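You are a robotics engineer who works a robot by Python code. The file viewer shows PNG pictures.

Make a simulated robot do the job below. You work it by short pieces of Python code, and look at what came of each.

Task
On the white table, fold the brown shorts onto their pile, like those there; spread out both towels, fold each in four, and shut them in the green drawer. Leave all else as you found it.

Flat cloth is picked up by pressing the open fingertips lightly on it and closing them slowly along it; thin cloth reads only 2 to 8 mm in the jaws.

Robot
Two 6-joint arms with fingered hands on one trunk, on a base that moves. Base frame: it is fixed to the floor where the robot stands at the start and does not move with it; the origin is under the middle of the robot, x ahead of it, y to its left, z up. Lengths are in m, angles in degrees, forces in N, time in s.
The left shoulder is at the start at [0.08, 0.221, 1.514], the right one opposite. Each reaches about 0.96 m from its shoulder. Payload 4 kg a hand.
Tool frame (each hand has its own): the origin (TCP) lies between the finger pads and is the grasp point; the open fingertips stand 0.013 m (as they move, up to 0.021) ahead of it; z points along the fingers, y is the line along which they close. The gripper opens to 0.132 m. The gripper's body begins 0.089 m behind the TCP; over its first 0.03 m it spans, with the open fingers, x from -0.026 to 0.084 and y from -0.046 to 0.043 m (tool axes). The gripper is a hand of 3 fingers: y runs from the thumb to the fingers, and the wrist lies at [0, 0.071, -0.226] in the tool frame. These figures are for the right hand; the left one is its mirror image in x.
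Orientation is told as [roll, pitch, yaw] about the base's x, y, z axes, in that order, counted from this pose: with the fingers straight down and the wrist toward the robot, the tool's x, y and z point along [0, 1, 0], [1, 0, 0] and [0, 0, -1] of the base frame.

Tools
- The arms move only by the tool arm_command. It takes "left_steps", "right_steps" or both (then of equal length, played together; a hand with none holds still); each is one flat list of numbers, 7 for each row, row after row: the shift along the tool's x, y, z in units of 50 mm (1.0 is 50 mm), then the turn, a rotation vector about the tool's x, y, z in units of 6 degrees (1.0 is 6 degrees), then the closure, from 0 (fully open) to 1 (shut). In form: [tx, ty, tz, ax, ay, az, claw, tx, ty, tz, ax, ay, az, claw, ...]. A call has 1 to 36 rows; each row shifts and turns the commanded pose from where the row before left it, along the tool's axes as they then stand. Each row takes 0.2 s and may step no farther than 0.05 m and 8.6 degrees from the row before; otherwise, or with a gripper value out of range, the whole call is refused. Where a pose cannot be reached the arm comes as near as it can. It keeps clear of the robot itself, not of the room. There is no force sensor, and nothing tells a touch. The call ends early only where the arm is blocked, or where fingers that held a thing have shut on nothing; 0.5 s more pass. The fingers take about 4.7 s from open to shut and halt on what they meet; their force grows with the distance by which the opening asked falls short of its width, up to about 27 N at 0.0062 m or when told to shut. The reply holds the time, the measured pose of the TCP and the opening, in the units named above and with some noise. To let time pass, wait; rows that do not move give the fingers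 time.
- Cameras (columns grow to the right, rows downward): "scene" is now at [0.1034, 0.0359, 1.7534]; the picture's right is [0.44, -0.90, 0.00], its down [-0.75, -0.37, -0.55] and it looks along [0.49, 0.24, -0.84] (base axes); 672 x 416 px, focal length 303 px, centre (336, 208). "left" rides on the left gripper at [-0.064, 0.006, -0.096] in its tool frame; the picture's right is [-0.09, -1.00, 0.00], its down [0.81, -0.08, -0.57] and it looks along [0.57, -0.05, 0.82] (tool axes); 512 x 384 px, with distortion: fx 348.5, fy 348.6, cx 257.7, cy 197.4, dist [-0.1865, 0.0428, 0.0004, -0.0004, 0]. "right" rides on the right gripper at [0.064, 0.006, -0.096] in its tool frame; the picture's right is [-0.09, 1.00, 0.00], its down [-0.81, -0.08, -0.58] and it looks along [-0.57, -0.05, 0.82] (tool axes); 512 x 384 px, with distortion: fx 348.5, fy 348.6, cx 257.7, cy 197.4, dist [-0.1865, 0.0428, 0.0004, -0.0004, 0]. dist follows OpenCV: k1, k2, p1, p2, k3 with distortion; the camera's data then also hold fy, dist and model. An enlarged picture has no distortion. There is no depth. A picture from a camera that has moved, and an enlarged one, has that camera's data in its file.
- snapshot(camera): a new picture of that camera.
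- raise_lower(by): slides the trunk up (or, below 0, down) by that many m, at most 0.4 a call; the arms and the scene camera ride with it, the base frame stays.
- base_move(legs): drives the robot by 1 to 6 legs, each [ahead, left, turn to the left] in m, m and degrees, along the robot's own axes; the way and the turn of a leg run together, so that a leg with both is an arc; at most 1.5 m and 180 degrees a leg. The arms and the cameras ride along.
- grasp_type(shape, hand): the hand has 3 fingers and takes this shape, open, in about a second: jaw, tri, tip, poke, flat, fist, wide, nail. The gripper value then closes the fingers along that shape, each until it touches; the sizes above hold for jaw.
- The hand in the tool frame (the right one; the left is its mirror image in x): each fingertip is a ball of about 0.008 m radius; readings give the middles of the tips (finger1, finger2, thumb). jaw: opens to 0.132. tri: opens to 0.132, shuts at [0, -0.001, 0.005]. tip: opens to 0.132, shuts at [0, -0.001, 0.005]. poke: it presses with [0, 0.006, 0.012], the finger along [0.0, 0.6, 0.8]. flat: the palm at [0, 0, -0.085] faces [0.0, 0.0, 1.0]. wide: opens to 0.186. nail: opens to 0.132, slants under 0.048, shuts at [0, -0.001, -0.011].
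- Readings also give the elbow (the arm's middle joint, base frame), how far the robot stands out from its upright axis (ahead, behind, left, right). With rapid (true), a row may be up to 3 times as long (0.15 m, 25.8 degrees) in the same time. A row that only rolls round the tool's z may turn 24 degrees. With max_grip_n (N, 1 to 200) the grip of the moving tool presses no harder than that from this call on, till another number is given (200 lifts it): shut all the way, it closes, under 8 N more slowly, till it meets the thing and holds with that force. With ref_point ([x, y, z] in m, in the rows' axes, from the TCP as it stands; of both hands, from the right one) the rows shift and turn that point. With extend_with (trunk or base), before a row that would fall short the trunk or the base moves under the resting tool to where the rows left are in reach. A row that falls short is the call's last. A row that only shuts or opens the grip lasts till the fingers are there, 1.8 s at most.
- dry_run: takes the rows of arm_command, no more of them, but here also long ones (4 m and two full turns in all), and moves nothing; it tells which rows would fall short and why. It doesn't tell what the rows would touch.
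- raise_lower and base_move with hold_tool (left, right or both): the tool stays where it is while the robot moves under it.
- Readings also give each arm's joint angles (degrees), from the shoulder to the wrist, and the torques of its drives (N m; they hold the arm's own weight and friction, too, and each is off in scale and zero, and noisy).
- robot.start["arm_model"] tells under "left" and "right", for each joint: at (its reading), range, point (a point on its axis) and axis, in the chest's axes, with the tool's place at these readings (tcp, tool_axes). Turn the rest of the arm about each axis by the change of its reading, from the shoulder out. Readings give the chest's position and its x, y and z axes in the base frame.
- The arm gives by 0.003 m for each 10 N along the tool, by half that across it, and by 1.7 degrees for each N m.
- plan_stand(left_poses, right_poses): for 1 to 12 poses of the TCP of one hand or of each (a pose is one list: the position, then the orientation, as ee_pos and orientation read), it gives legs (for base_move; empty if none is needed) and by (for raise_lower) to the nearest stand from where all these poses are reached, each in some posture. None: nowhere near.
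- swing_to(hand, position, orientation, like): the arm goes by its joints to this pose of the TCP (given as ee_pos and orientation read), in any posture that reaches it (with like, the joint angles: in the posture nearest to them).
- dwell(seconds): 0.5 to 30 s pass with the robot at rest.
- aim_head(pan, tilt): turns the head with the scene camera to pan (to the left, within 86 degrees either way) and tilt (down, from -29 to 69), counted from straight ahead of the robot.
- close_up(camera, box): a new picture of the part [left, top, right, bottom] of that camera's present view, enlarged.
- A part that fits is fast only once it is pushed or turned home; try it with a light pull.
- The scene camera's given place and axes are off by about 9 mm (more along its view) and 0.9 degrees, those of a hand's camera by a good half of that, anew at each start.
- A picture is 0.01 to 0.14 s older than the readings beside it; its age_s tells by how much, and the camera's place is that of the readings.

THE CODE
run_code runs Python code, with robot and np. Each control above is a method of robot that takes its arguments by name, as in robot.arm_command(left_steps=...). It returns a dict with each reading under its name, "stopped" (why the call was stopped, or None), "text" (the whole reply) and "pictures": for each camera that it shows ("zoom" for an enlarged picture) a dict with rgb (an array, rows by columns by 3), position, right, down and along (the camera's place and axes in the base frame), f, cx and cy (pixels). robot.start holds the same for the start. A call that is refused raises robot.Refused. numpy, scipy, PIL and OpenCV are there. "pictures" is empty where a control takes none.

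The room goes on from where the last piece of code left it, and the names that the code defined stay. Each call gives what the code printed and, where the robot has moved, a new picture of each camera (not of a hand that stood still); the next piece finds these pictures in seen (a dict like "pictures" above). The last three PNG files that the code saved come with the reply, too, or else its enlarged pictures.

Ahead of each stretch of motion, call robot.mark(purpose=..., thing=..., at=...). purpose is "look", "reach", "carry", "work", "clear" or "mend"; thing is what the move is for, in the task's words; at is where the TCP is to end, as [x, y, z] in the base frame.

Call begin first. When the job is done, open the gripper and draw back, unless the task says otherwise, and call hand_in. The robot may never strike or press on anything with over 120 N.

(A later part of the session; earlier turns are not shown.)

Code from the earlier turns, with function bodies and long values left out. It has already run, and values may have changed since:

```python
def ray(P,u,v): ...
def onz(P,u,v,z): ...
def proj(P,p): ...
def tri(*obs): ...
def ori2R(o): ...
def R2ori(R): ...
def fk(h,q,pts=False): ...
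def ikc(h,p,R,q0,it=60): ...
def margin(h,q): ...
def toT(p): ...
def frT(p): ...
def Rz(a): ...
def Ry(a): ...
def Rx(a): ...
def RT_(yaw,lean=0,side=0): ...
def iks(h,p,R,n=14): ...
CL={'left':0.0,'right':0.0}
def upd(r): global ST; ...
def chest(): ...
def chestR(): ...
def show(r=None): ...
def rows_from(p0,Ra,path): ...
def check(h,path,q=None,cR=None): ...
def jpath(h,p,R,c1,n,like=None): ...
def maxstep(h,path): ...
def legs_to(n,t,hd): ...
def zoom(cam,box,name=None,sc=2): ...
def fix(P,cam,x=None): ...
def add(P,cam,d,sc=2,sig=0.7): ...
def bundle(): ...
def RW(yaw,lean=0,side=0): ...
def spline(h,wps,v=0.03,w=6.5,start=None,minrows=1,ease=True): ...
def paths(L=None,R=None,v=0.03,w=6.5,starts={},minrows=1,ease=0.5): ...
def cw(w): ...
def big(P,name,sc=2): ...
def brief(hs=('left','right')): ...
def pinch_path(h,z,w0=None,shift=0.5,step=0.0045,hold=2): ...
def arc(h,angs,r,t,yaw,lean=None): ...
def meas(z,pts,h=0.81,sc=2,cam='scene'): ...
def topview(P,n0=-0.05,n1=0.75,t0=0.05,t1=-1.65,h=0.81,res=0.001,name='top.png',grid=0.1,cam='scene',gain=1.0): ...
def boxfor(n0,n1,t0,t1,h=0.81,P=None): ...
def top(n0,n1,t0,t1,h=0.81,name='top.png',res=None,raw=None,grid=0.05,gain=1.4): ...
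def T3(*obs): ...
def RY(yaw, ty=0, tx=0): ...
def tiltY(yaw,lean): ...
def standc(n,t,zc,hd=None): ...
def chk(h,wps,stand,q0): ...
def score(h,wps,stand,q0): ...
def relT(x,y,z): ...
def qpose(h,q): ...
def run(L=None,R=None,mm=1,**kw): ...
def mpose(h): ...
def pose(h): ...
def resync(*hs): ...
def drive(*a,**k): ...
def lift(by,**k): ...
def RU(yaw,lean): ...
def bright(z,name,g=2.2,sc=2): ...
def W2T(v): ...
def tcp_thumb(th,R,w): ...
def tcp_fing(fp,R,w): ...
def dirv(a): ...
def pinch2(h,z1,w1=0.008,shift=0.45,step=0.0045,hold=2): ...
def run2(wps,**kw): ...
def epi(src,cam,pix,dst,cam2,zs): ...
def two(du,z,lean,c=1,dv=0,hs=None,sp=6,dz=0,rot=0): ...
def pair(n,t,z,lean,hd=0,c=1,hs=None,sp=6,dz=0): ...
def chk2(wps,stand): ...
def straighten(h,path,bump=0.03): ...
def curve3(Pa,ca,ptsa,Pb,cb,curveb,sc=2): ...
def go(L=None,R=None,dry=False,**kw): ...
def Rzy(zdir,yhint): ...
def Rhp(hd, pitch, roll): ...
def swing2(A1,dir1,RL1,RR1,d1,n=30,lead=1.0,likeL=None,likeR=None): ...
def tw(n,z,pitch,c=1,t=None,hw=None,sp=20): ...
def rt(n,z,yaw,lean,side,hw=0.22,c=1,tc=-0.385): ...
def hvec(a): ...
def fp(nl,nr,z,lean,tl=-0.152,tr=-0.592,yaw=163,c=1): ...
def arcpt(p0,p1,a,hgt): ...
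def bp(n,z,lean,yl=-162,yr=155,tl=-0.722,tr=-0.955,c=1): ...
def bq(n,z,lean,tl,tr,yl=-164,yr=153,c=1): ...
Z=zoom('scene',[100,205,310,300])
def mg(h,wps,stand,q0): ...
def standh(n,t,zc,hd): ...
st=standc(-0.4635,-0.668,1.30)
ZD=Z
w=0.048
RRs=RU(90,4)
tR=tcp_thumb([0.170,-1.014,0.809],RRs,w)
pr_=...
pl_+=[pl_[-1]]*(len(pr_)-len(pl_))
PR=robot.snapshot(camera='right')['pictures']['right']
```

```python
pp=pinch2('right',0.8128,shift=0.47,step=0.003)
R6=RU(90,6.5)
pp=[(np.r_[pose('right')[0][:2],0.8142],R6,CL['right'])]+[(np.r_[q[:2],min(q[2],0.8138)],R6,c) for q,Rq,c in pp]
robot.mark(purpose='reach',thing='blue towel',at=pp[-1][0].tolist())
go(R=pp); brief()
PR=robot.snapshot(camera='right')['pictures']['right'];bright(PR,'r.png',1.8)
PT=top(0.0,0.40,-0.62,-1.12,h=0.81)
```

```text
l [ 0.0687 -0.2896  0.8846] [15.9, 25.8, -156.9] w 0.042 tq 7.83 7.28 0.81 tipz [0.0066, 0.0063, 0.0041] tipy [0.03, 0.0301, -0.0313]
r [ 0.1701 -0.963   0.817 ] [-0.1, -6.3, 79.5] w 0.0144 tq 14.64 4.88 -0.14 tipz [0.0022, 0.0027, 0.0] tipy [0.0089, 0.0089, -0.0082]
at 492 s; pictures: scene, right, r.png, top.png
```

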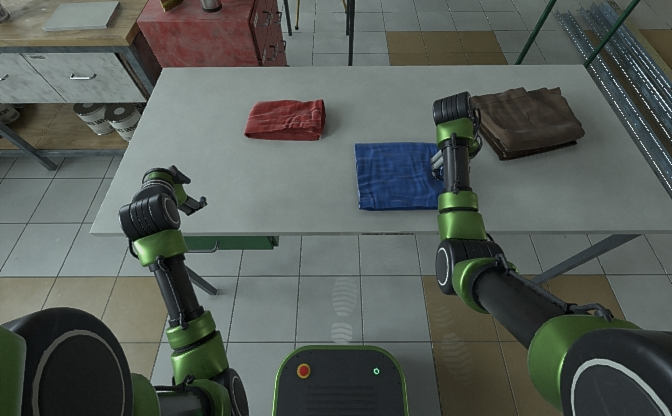

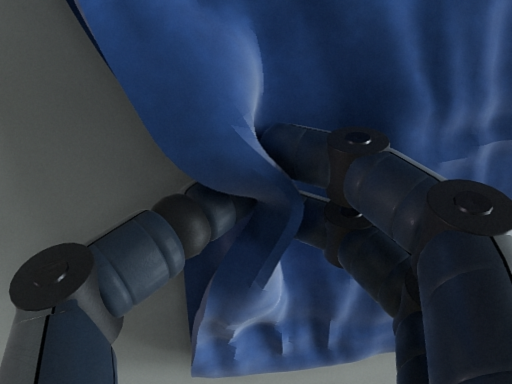

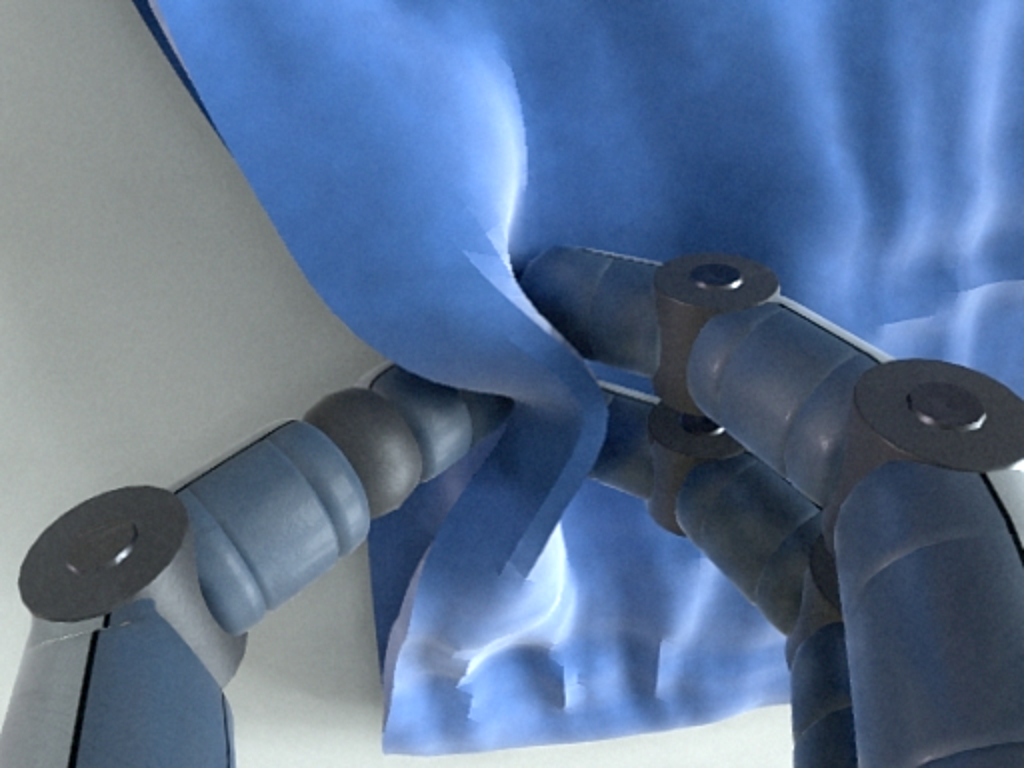

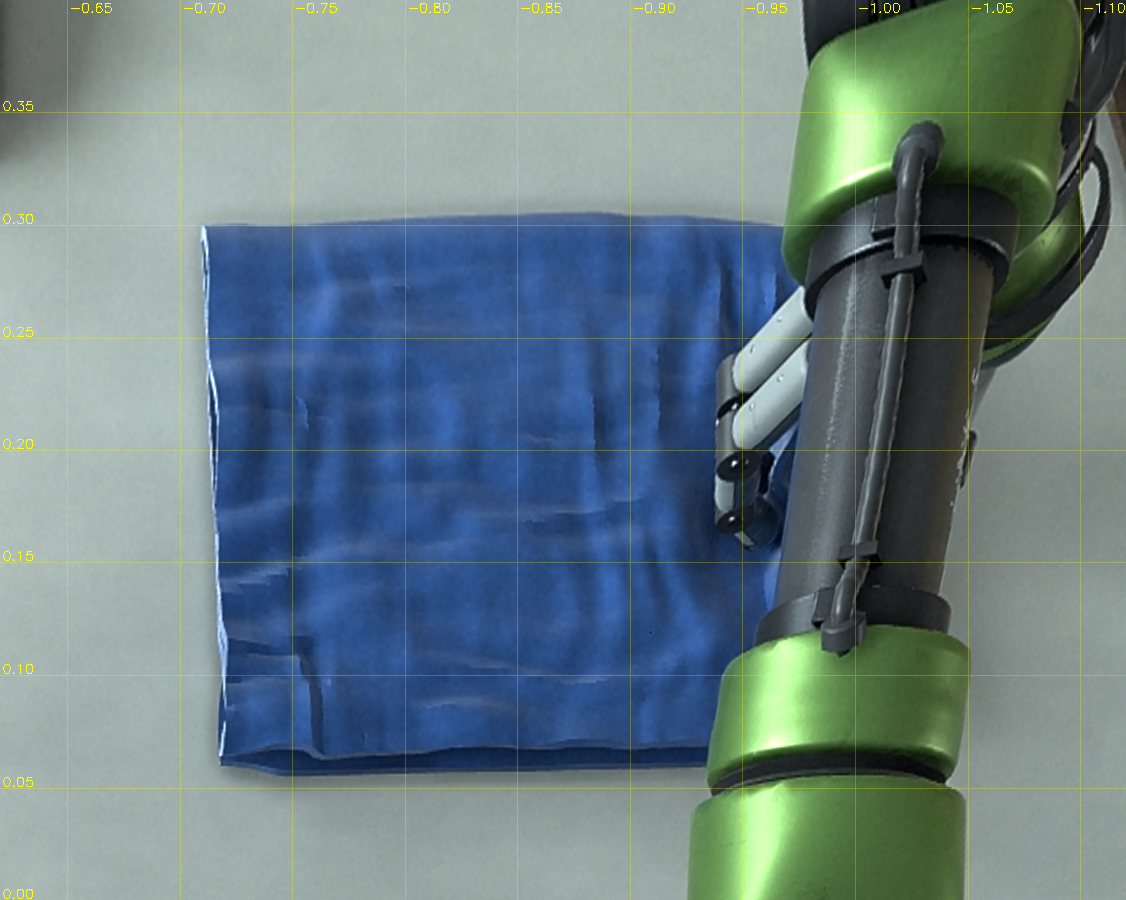

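```python
robot.mark(purpose='work',thing='blue towel',at=frT([0.17,-0.955,0.848]).tolist())
run(R=[((0.170,-0.956,0.848),RW(90,3,3),1)],v=0.008)
PR=robot.snapshot(camera='right')['pictures']['right'];bright(PR,'r.png',2.0)
```

```text
right 6 {'err': 0.0001, 'margin': 10.9, 'maxstep': 1.4, 'elbow_z': 0.988, 'q': [1.0, 28.0, 0.0, 83.0, -38.0, -104.0, -102.0]}
r [ 0.1695 -0.9546  0.849 ] [-3.1, -3.1, 79.6] w 0.0128 tq 18.34 7.23 0.25 tipz [0.0033, 0.0027, 0.0] tipy [0.0093, 0.0086, -0.0082]
at 494 s; pictures: scene, right, r.png
```

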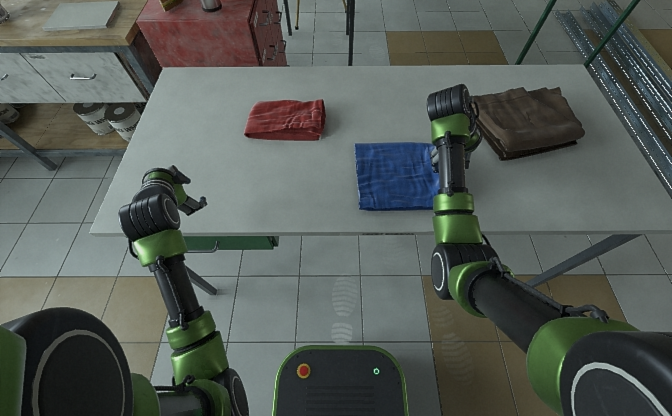

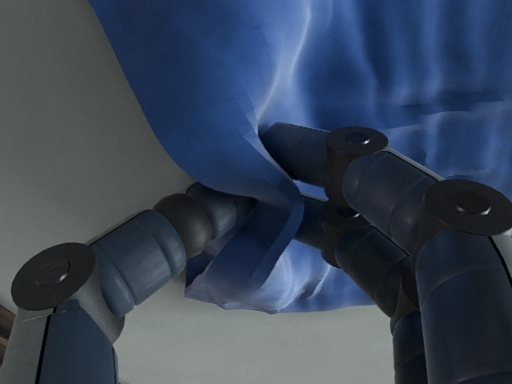

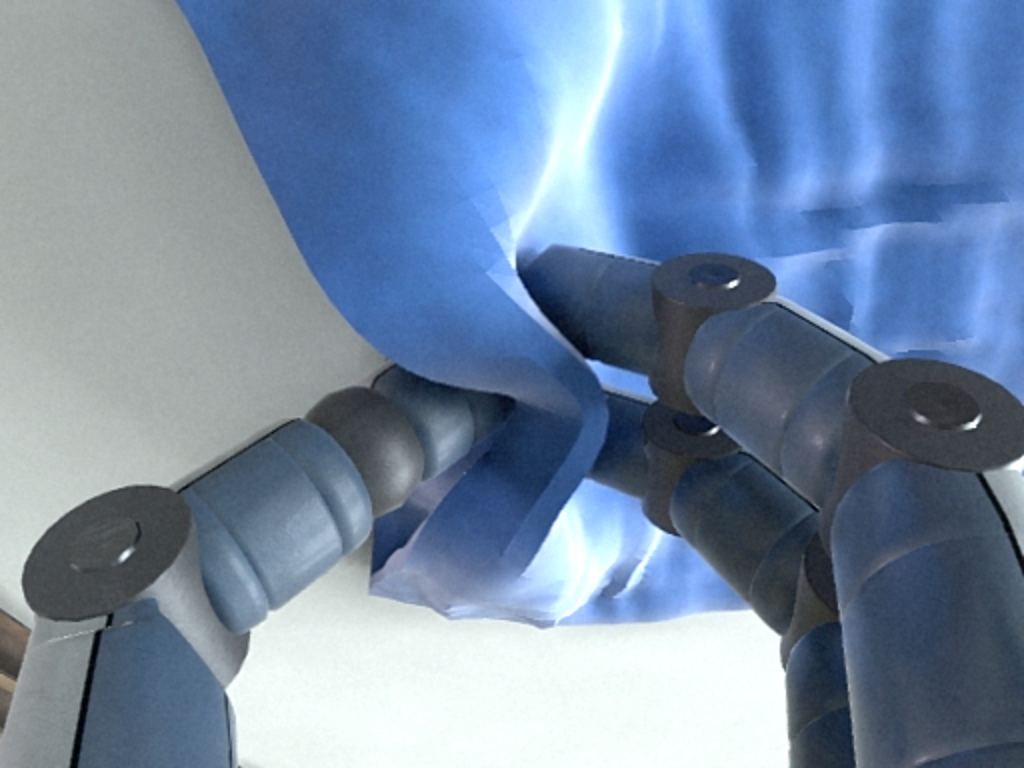

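```python
PRn=PR
Z=zoom('right',[150,170,310,330]);bright(Z,'r.png',3.0)
Q=fix(PRn,'right')
for n_ in (0.06,0.10,0.14,0.17,0.20,0.24,0.30):
    print(n_,[ (2*proj(Q,frT([n_,t_,0.806]))).round() for t_ in (-1.005,-0.99)])
meas(PRn,[(370,595),(372,530),(300,250),(180,0)],h=0.806,cam='right')
PL=robot.snapshot(camera='left')['pictures']['left']
print(2*proj(fix(PL,'left'),frT([0.17,-0.98,0.82])))
Z2=zoom('scene',[400,130,480,220]);bright(Z2,'s.png',2.0)
```

```text
0.06 [array([  57., -411.]), array([ 168., -416.])]
0.1 [array([166., -72.]), array([250., -90.])]
0.14 [array([227., 146.]), array([301., 134.])]
0.17 [array([268., 280.]), array([336., 272.])]
0.2 [array([305., 390.]), array([366., 384.])]
0.24 [array([345., 505.]), array([399., 500.])]
0.3 [array([391., 627.]), array([435., 623.])]
(370, 595) [ 0.2812 -1.0078  0.806 ]
(372, 530) [ 0.2509 -1.0001  0.806 ]
(300, 250) [ 0.1638 -0.9964  0.806 ]
(180, 0) [ 0.1121 -1.0061  0.806 ]
[128.4131 848.4808]
at 494 s; pictures: r.png, s.png
```

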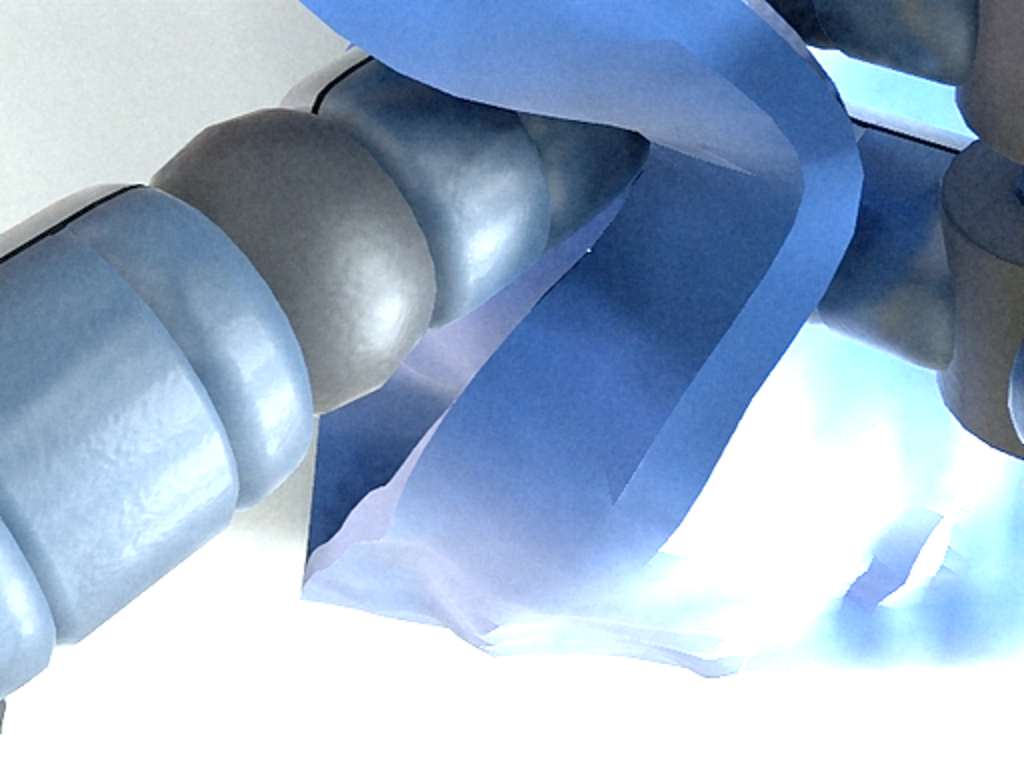

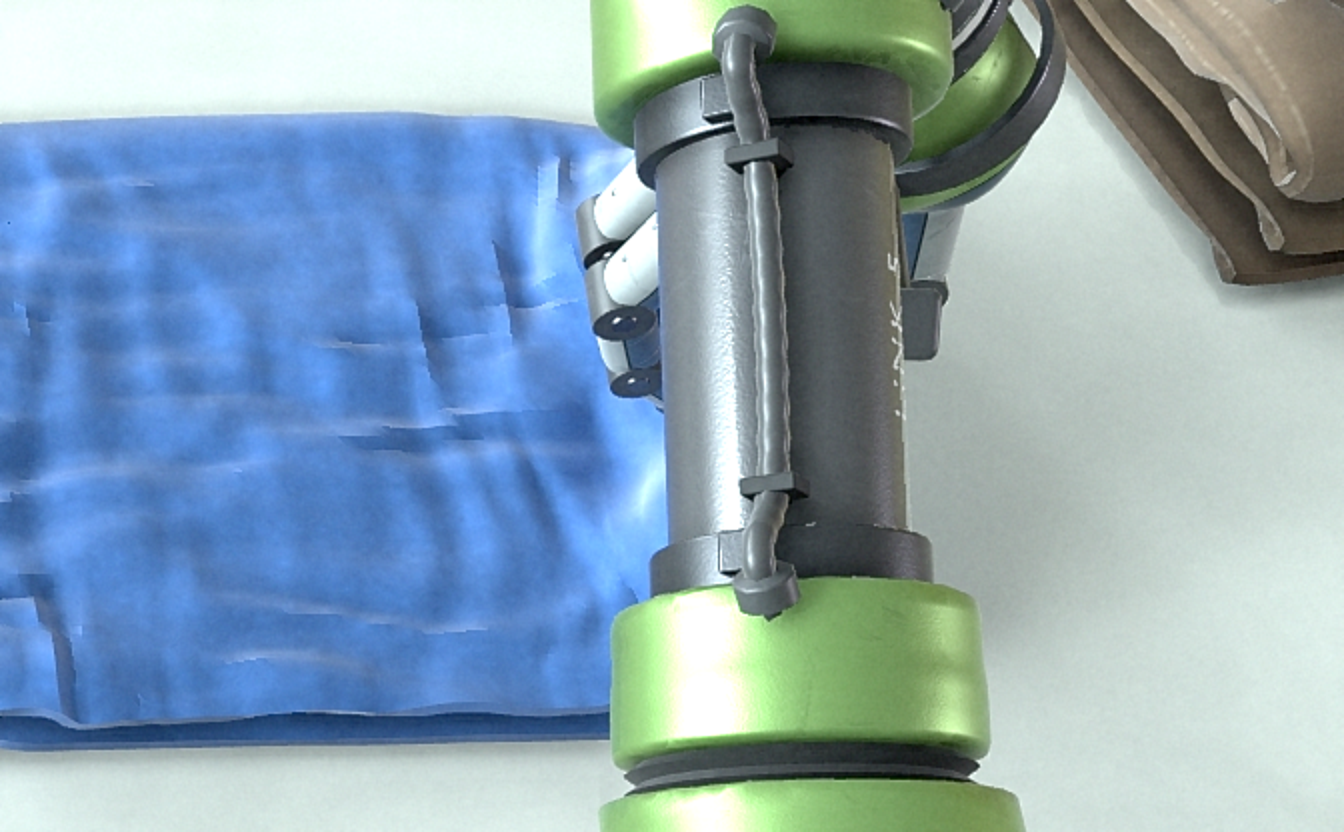

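```python
robot.mark(purpose='work',thing='blue towel',at=frT([0.17,-0.75,0.843]).tolist())
run(R=[((0.170,-0.925,0.888),RW(91,7,-6),1),((0.170,-0.865,0.912),RW(92,12,-17),1)],v=0.016)
PR=robot.snapshot(camera='right')['pictures']['right'];bright(PR,'r.png',2.0)
Z2=zoom('scene',[335,115,495,225]);bright(Z2,'s.png',1.6)
```

```text
right 10 {'err': 0.0002, 'margin': 7.7, 'maxstep': 3.0, 'elbow_z': 0.984, 'q': [-17.0, 27.0, 0.0, 89.0, -63.0, -107.0, -98.0]}
r [ 0.1695 -0.8646  0.9125] [-11.4, 17.4, 81.5] w 0.0104 tq 18.77 6.94 0.26 tipz [0.0029, 0.0031, 0.0013] tipy [0.0081, 0.0068, -0.0085]
at 496 s; pictures: scene, right, r.png, s.png
```

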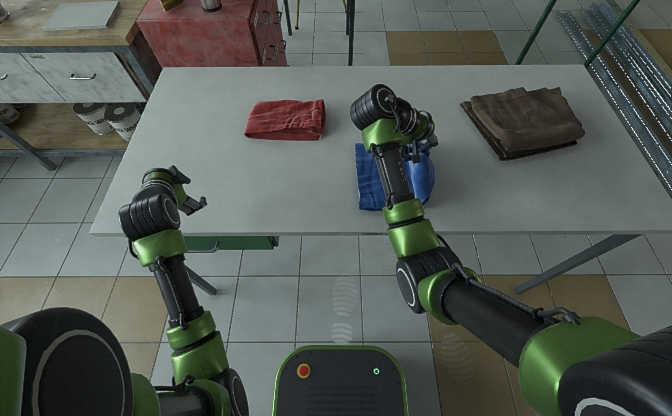

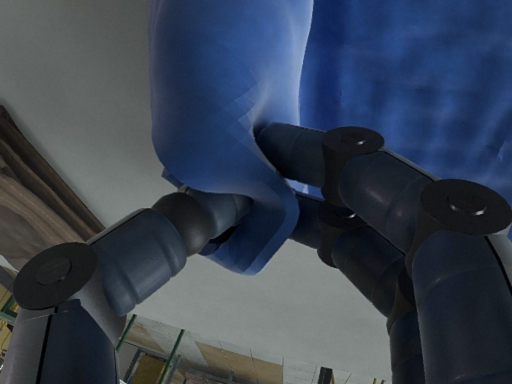

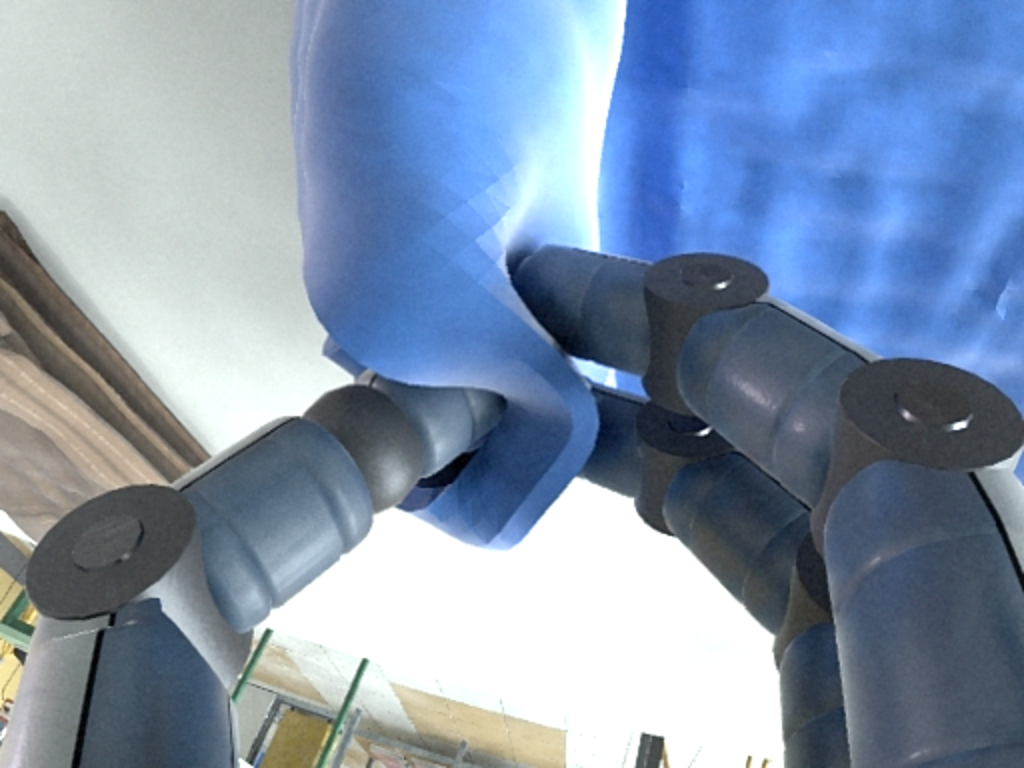

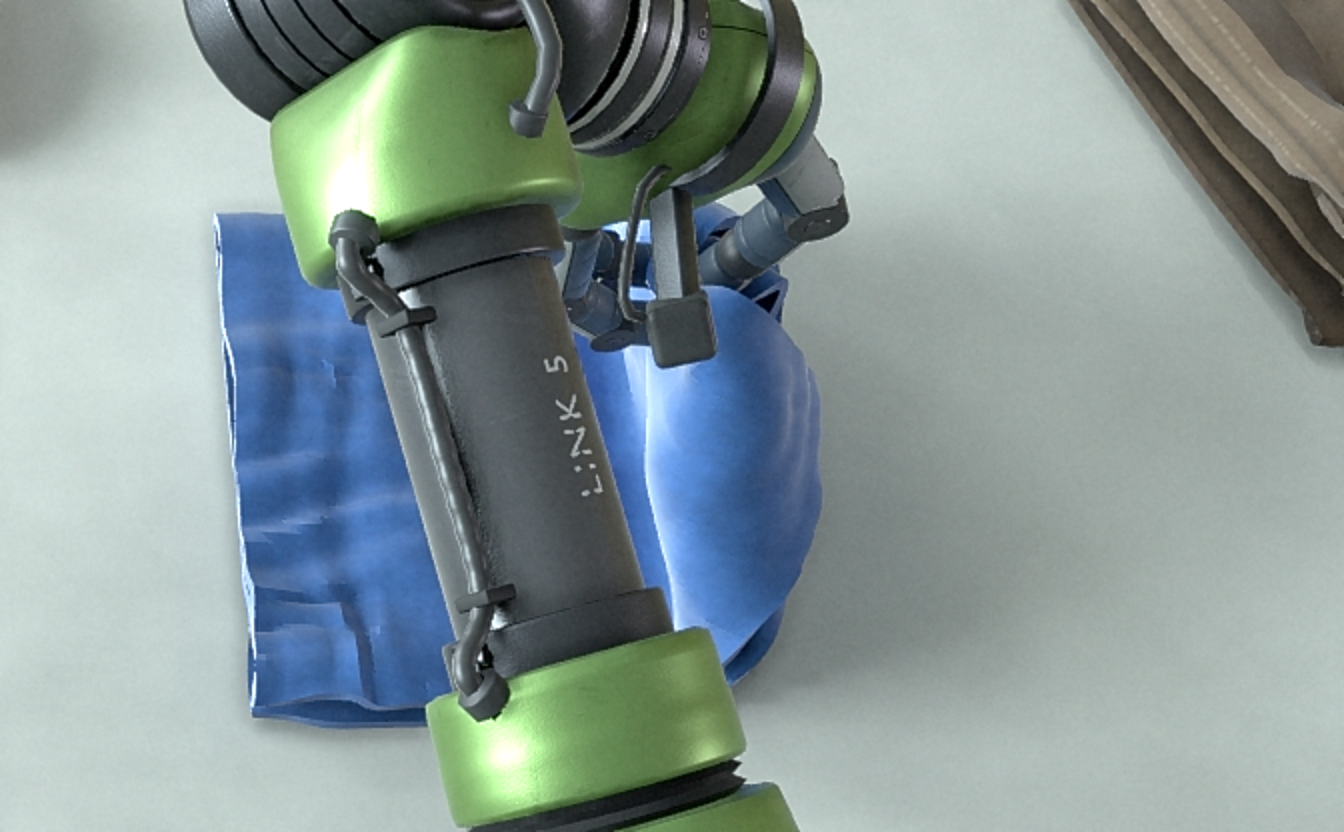

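```python
RRe=RW(94,17,-46)
eR=np.array([0.170,-0.752,0.843])
run(R=[((0.170,-0.80,0.897),RW(93,15,-32),1),((0.170,-0.762,0.865),RW(94,17,-42),1),(eR,RRe,1)],v=0.016)
robot.dwell(seconds=0.5)
PR=robot.snapshot(camera='right')['pictures']['right'];bright(PR,'r.png',2.0)
PT=top(0.0,0.40,-0.62,-1.0,h=0.82)
```

```text
right 11 {'err': 0.0, 'margin': 5.9, 'maxstep': 5.8, 'elbow_z': 0.985, 'q': [-35.0, 37.0, 0.0, 45.0, -85.0, -109.0, -72.0]}
r [ 0.1698 -0.751   0.8435] [-13.0, 46.9, 85.1] w 0.0102 tq 21.01 6.8 -0.12 tipz [0.0026, 0.0023, 0.0014] tipy [0.0073, 0.0058, -0.0096]
at 500 s; pictures: scene, right, r.png, top.png
```

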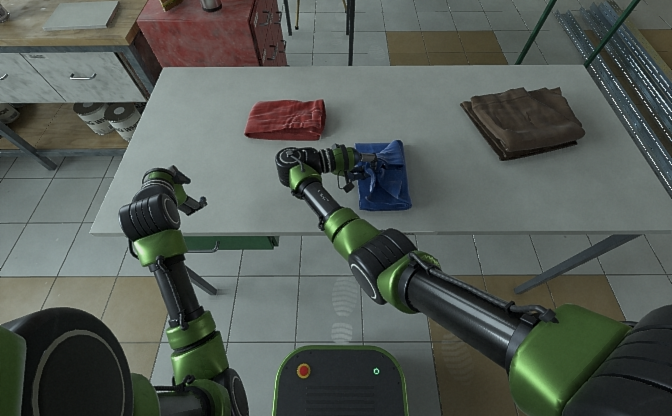

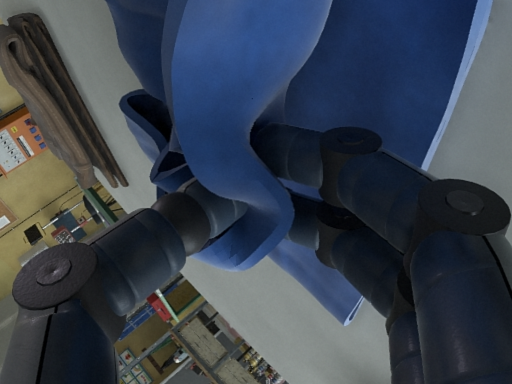

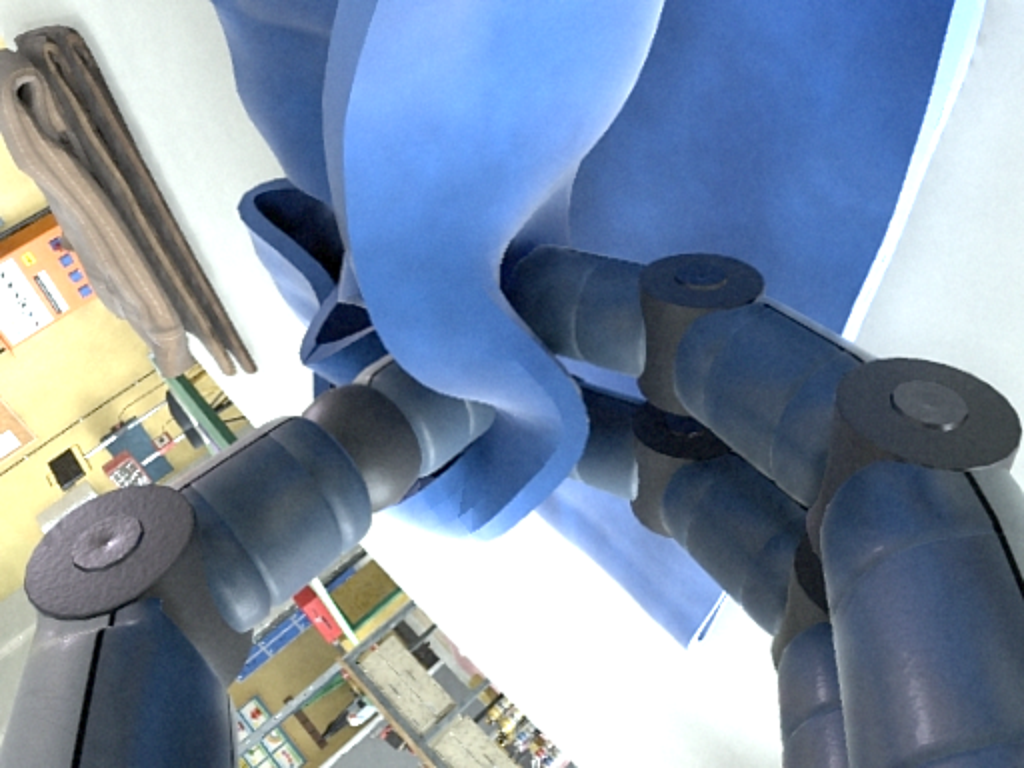

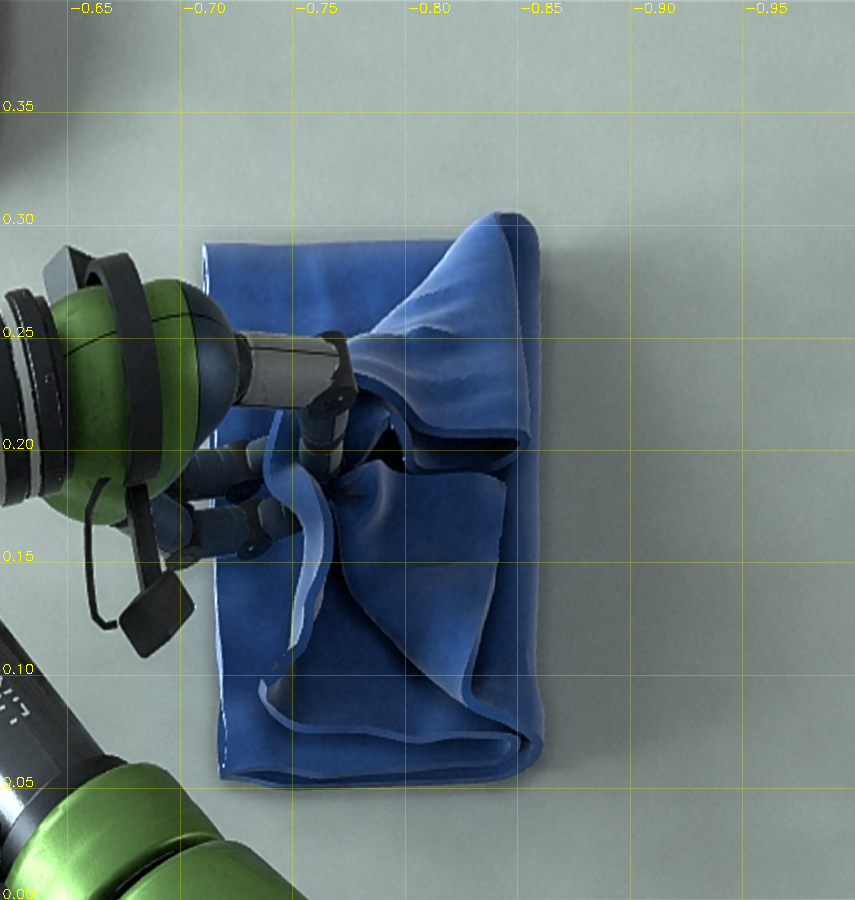

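```python
robot.mark(purpose='clear',thing='blue towel',at=frT([0.17,-0.675,0.852]).tolist())
run(R=[(eR+[0,0.004,0.001],RRe,cw(0.024)),(eR+[0,0.015,0.004],RRe,cw(0.036)),(eR+[0,0.05,0.003],RW(96,19,-42),cw(0.038)),(eR+[0,0.077,0.009],RW(98,20,-38),cw(0.04))],v=0.007)
robot.dwell(seconds=1.0)
PR=robot.snapshot(camera='right')['pictures']['right'];bright(PR,'r.png',2.0)
PT=top(0.0,0.40,-0.62,-1.0,h=0.82,gain=1.8)
```

```text
right 19 {'err': 0.0001, 'margin': 4.9, 'maxstep': 1.8, 'elbow_z': 1.025, 'q': [-40.0, 41.0, 0.0, 43.0, -79.0, -109.0, -70.0]}
r [ 0.1692 -0.6746  0.8522] [-13.8, 40.4, 89.2] w 0.0376 tq 22.67 7.28 -0.24 tipz [0.0057, 0.0049, 0.0042] tipy [0.028, 0.0277, -0.028]
at 505 s; pictures: scene, right, r.png, top.png
```

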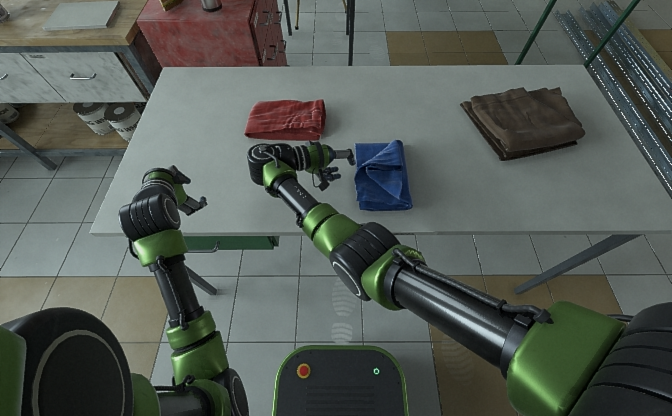

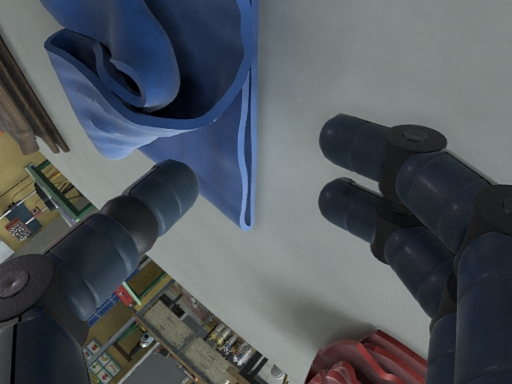

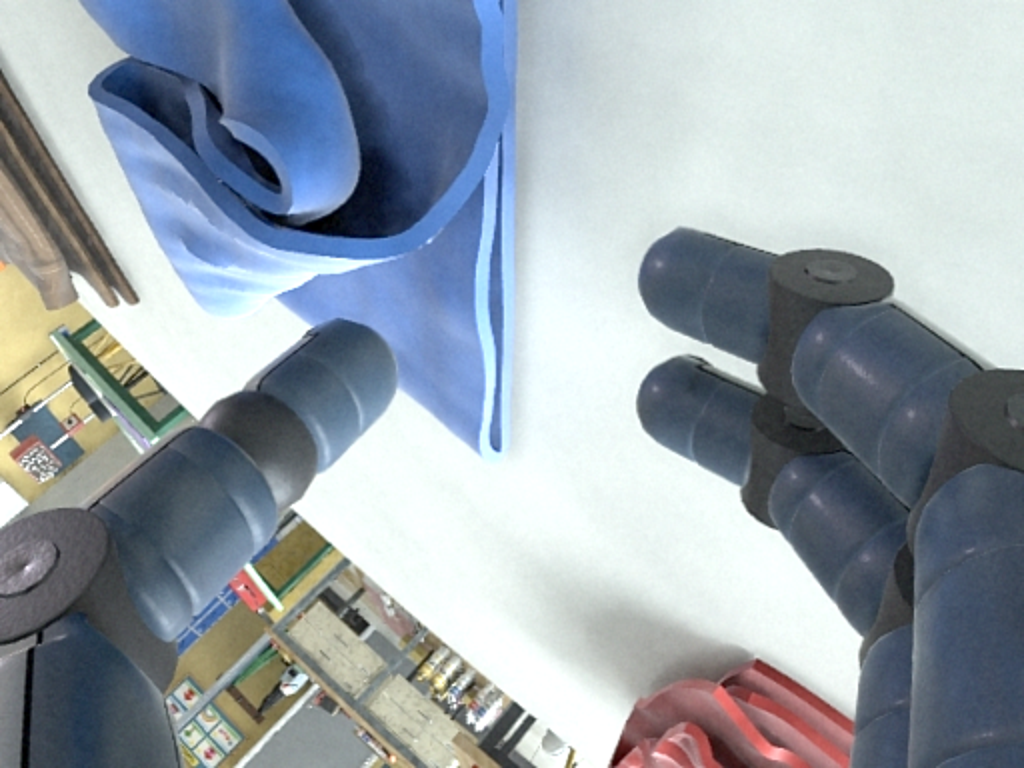

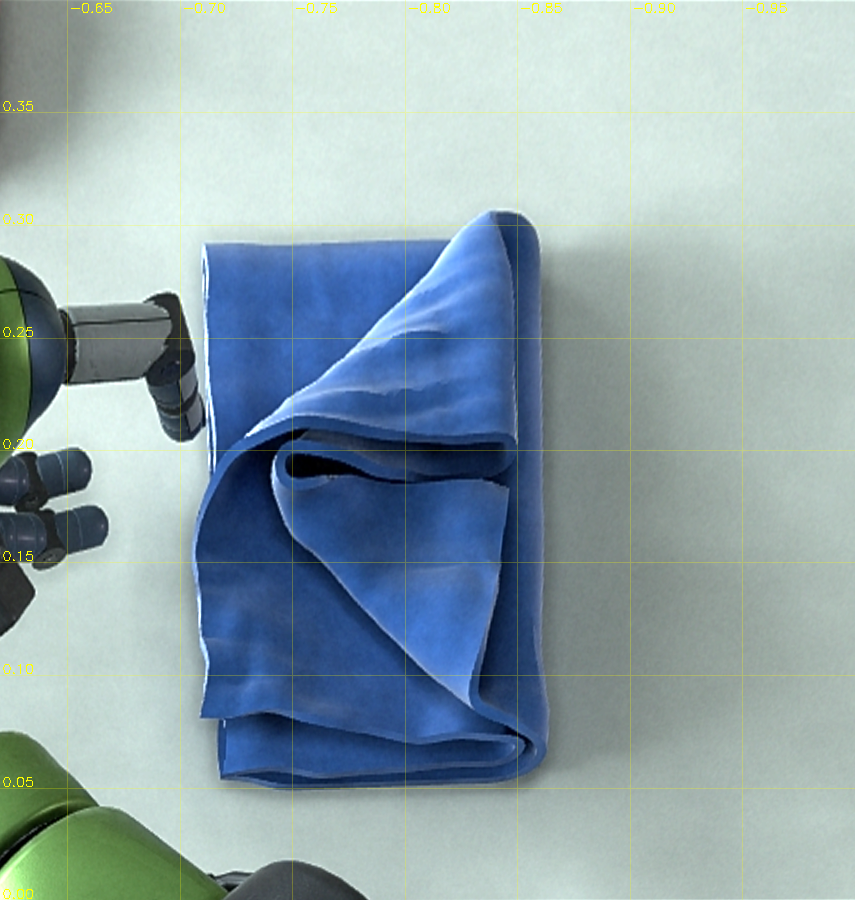

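```python
ZS=zoom('scene',[345,130,425,218]);bright(ZS,'s.png',2.2)
ZR=zoom('right',[20,0,270,190]);bright(ZR,'r.png',2.0)
PL=robot.snapshot(camera='left')['pictures']['left']
ZL=zoom('left',[90,320,220,384]);bright(ZL,'l.png',1.6)
```

```text
at 505 s; pictures: s.png, r.png, l.png
```

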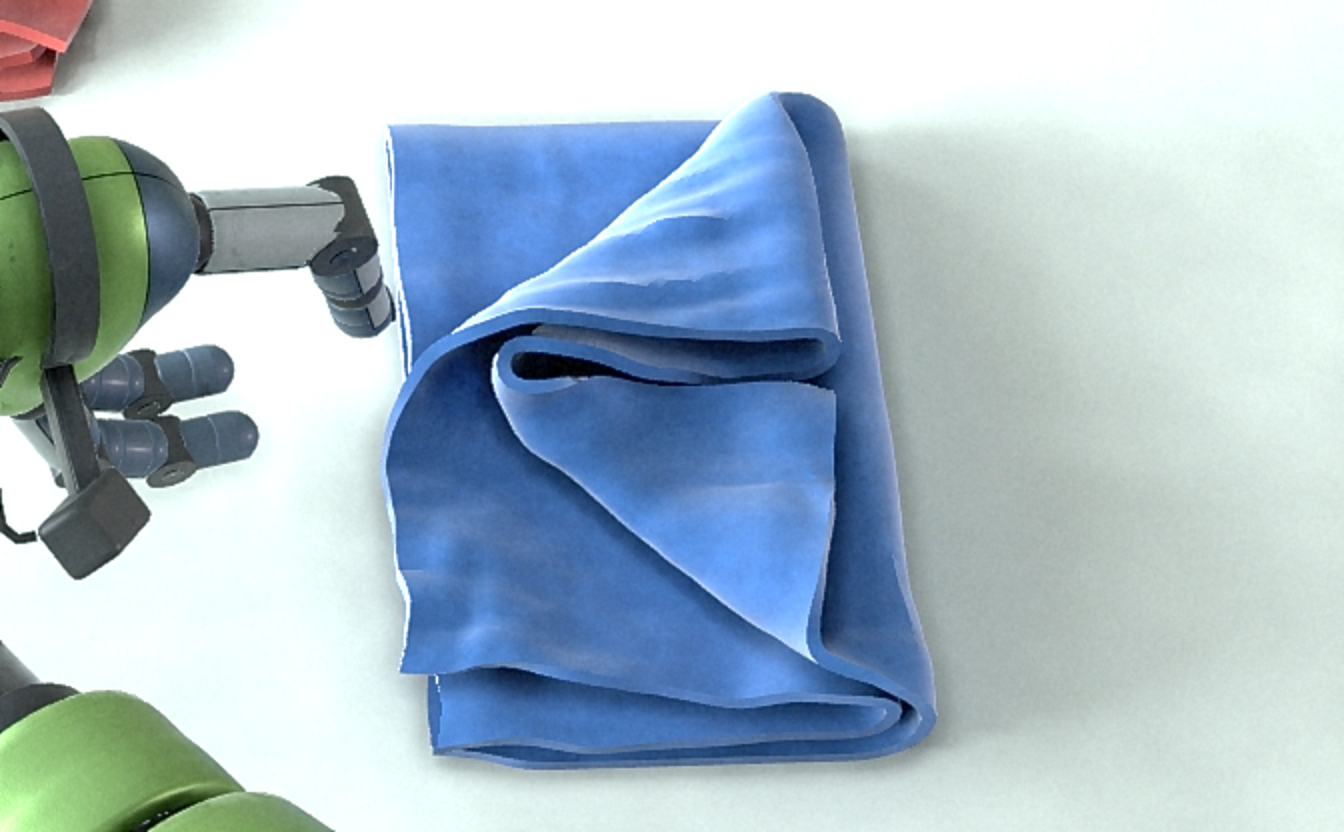

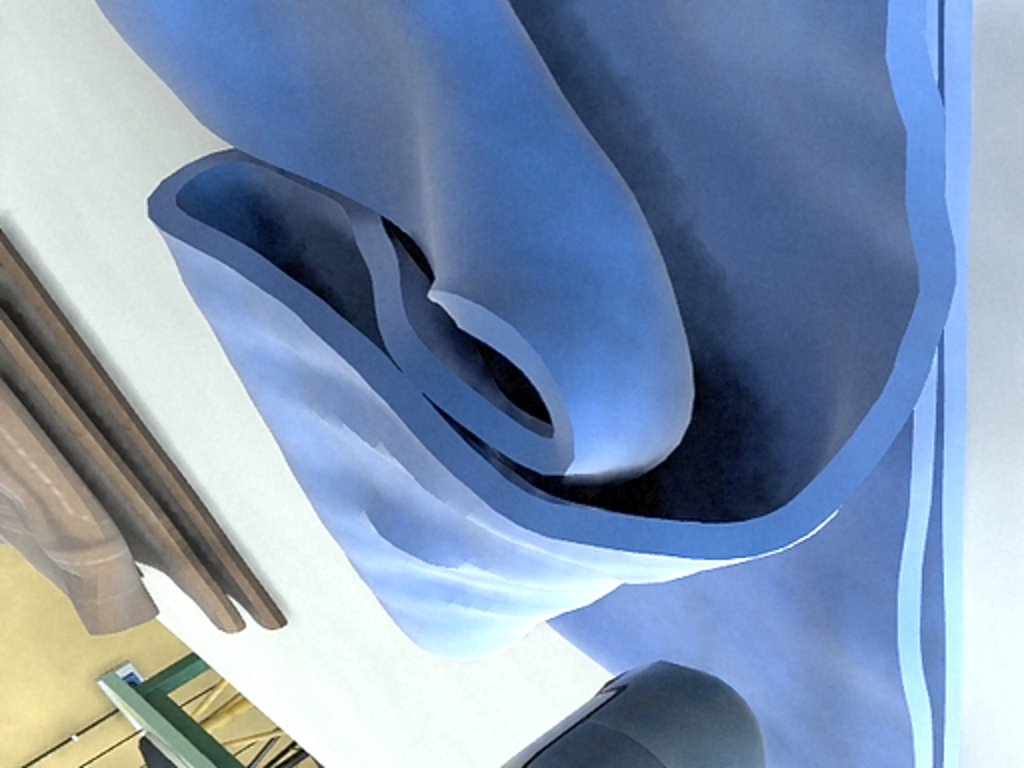

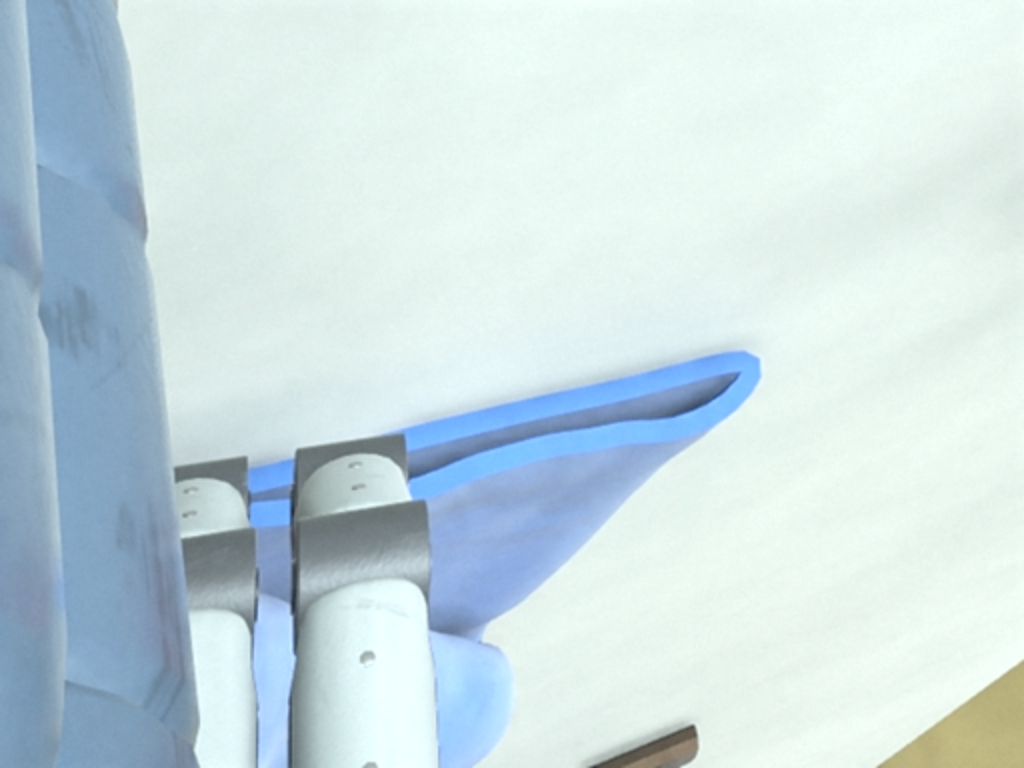

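```python
print('far tip');T3((ZR,'right',152,200),(ZS,'scene',838,342))
print('far flap top edge');curve3(ZS,'scene',[(780,336),(700,336),(620,325),(530,316),(470,332),(420,368),(392,430)],ZR,'right',[(165,215),(260,280),(380,370),(470,465),(540,520),(640,540),(740,540),(830,500),(900,400),(940,300)])
print('outer layer edge');curve3(ZS,'scene',[(810,372),(740,378),(660,372),(600,352),(540,344),(507,365),(530,388),(578,378)],ZR,'right',[(230,160),(300,185),(365,215),(385,290),(400,350),(450,410),(520,455),(560,455),(560,400),(510,340),(435,295)])
for h in (0.83,0.84): meas(ZS,[(833,392),(815,655),(700,384),(640,380)],h=h)
```

```text
far tip
[ 0.1839 -0.8427  0.8435] [0.0001 0.0001]
far flap top edge
(780, 336) [221. 253.] [ 0.186  -0.8257  0.8434] 0.0
(700, 336) [310. 317.] [ 0.1853 -0.8013  0.8443] 0.0
(620, 325) [856. 462.] [ 0.2732 -0.7958  0.7385] 0.0001
(530, 316) [545. 521.] [ 0.1914 -0.7502  0.8461] 0.0
(470, 332) [646. 540.] [ 0.1865 -0.7324  0.8435] 0.0007
(420, 368) [766. 528.] [ 0.1788 -0.7172  0.8369] 0.0
(392, 430) [288. 301.] [ 0.123  -0.7049  0.8813] 0.0
outer layer edge
(810, 372) [297. 184.] [ 0.188  -0.8385  0.8231] 0.0
(740, 378) [365. 216.] [ 0.1846 -0.8165  0.8242] 0.0001
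(660, 372) [381. 276.] [ 0.177  -0.7896  0.8373] 0.0
(600, 352) [415. 368.] [ 0.1777 -0.7705  0.8462] 0.0
(540, 344) [508. 447.] [ 0.1803 -0.7526  0.8466] 0.0
(507, 365) [472. 424.] [ 0.1656 -0.7413  0.8556] 0.0001
(530, 388) [394. 326.] [ 0.156  -0.7474  0.857 ] 0.0
(578, 378) [504. 337.] [ 0.1758 -0.7649  0.8358] 0.0
(833, 392) [ 0.1753 -0.8428  0.83  ]
(815, 655) [ 0.0812 -0.8278  0.83  ]
(700, 384) [ 0.1782 -0.8027  0.83  ]
(640, 380) [ 0.1797 -0.7845  0.83  ]
(833, 392) [ 0.1677 -0.8402  0.84  ]
(815, 655) [ 0.075  -0.8254  0.84  ]
(700, 384) [ 0.1707 -0.8006  0.84  ]
(640, 380) [ 0.1721 -0.7827  0.84  ]
at 505 s; pictures: none, as the robot has not moved
```

```python
st=standc(-0.4635,-0.668,1.30)
w=0.055
TH_=[(0.166,-0.834,0.850),(0.190,-0.825,0.833),(0.198,-0.818,0.86),(0.222,-0.797,0.882),(0.255,-0.765,0.878),(0.275,-0.745,0.87)]
for R in (RU(35,20),RU(35,28),RW(45,20,8),RW(55,20,5),RW(45,26,8)):
    print(chk('right',[(tcp_thumb(p,R,w),R) for p in TH_],st,[-10,25,0,80,-20,-100,-40]),W2T(R[:,1]).round(2))
```

```text
XX0 XX0 XX0 XX0 XX0 ok7 [ -13.   63.   27.   -8. -108.  -23.] [0.77 0.54 0.34]
XX0 XX0 XX0 XX0 XX0 ok3 [ -12.   51.   49.   -5. -112.  -24.] [0.72 0.51 0.47]
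XX0 XX0 XX0 XX0 XX0 ok4 [ -16.   56.   41.  -17. -111.  -29.] [0.66 0.67 0.34]
XX0 XX0 XX0 XX0 ok0 ok6 [ -18.   54.   43.  -25. -109.  -37.] [0.54 0.8  0.27]
XX0 XX0 XX0 XX0 XX0 ok4 [ -17.   49.   53.  -18. -111.  -27.] [0.64 0.66 0.41]
at 505 s; pictures: none, as the robot has not moved
```

```python
w=0.055;Rh=RW(168,15,0)
FP=[(0.163,-0.822,0.849),(0.191,-0.818,0.833),(0.198,-0.812,0.858),(0.222,-0.79,0.88),(0.255,-0.758,0.878),(0.275,-0.738,0.872)]
W=[(tcp_fing(p,Rh,w),Rh,cw(w)) for p in FP]
robot.mark(purpose='mend',thing='blue towel',at=frT(W[-1][0]).tolist())
run(R=[((0.172,-0.70,0.895),RW(118,20,-25),cw(0.045)),((0.18,-0.79,0.90),RW(150,17,-6),cw(w)),W[0]],v=0.02,w=7)
PR=robot.snapshot(camera='right')['pictures']['right'];bright(PR,'r.png',2.0)
Q=fix(PR,'right');print([(2*proj(Q,frT(p))).round() for p in ([0.191,-0.83,0.833],[0.191,-0.806,0.833])])
```

```text
right 13 {'err': 0.0001, 'margin': 8.4, 'maxstep': 8.9, 'elbow_z': 0.949, 'q': [-9.0, 15.0, 0.0, 100.0, -17.0, -63.0, -157.0]}
r [ 0.1942 -0.8293  0.8632] [-3.1, 14.8, 157.2] w 0.054 tq 14.3 7.58 0.79 tipz [0.0061, 0.0055, 0.0035] tipy [0.0355, 0.0345, -0.0356]
[array([575., 273.]), array([604., 374.])]
at 508 s; pictures: scene, right, r.png
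```

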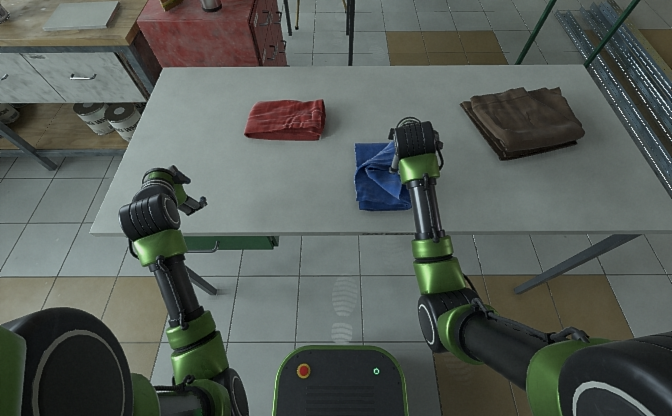

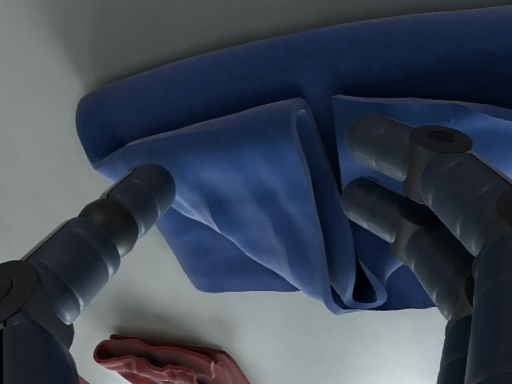

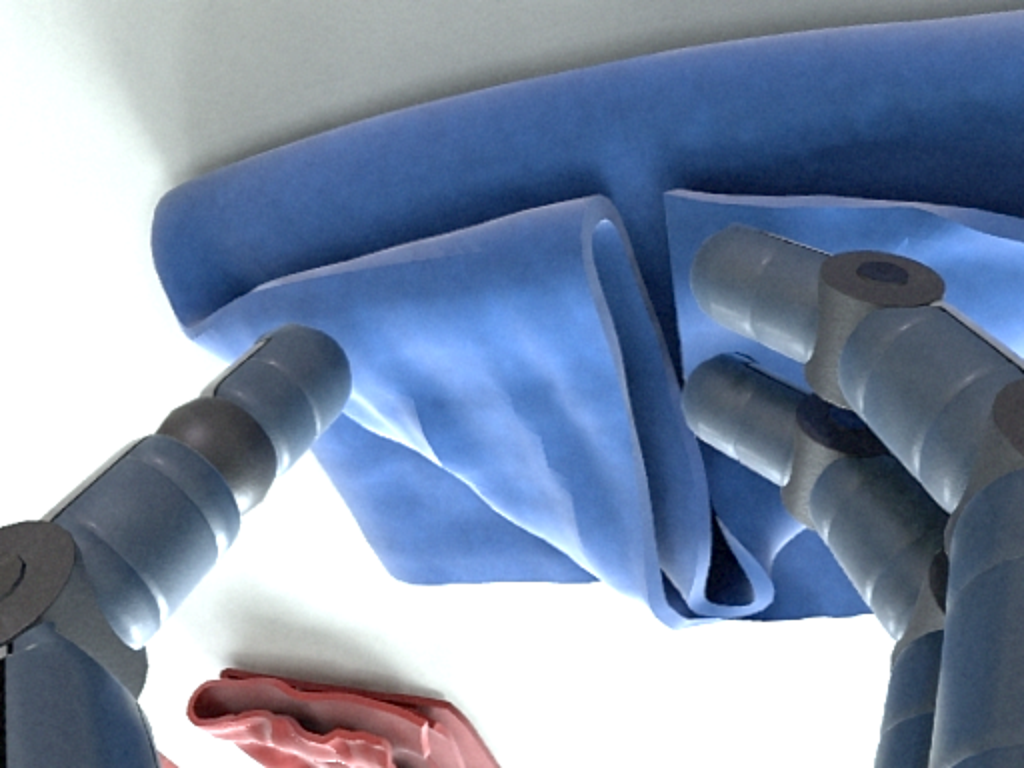

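```python
FP=[(0.174,-0.821,0.834),(0.194,-0.818,0.832),(0.202,-0.812,0.857),(0.224,-0.79,0.879),(0.256,-0.758,0.877),(0.278,-0.736,0.872)]
W=[(tcp_fing(p,Rh,w),Rh,cw(w)) for p in FP]
run(R=W,v=0.011)
robot.dwell(seconds=0.8)
PR=robot.snapshot(camera='right')['pictures']['right'];bright(PR,'r.png',2.0)
PT=top(0.0,0.40,-0.62,-1.0,h=0.82,gain=1.8)
```

```text
right 21 {'err': 0.0002, 'margin': 14.9, 'maxstep': 2.3, 'elbow_z': 0.949, 'q': [-16.0, 36.0, 0.0, 71.0, -24.0, -58.0, -147.0]}
r [ 0.3097 -0.7426  0.8864] [-3.0, 14.7, 157.2] w 0.0542 tq 21.22 8.21 0.7 tipz [0.0061, 0.0055, 0.0035] tipy [0.0355, 0.0345, -0.0356]
at 514 s; pictures: scene, right, r.png, top.png
```

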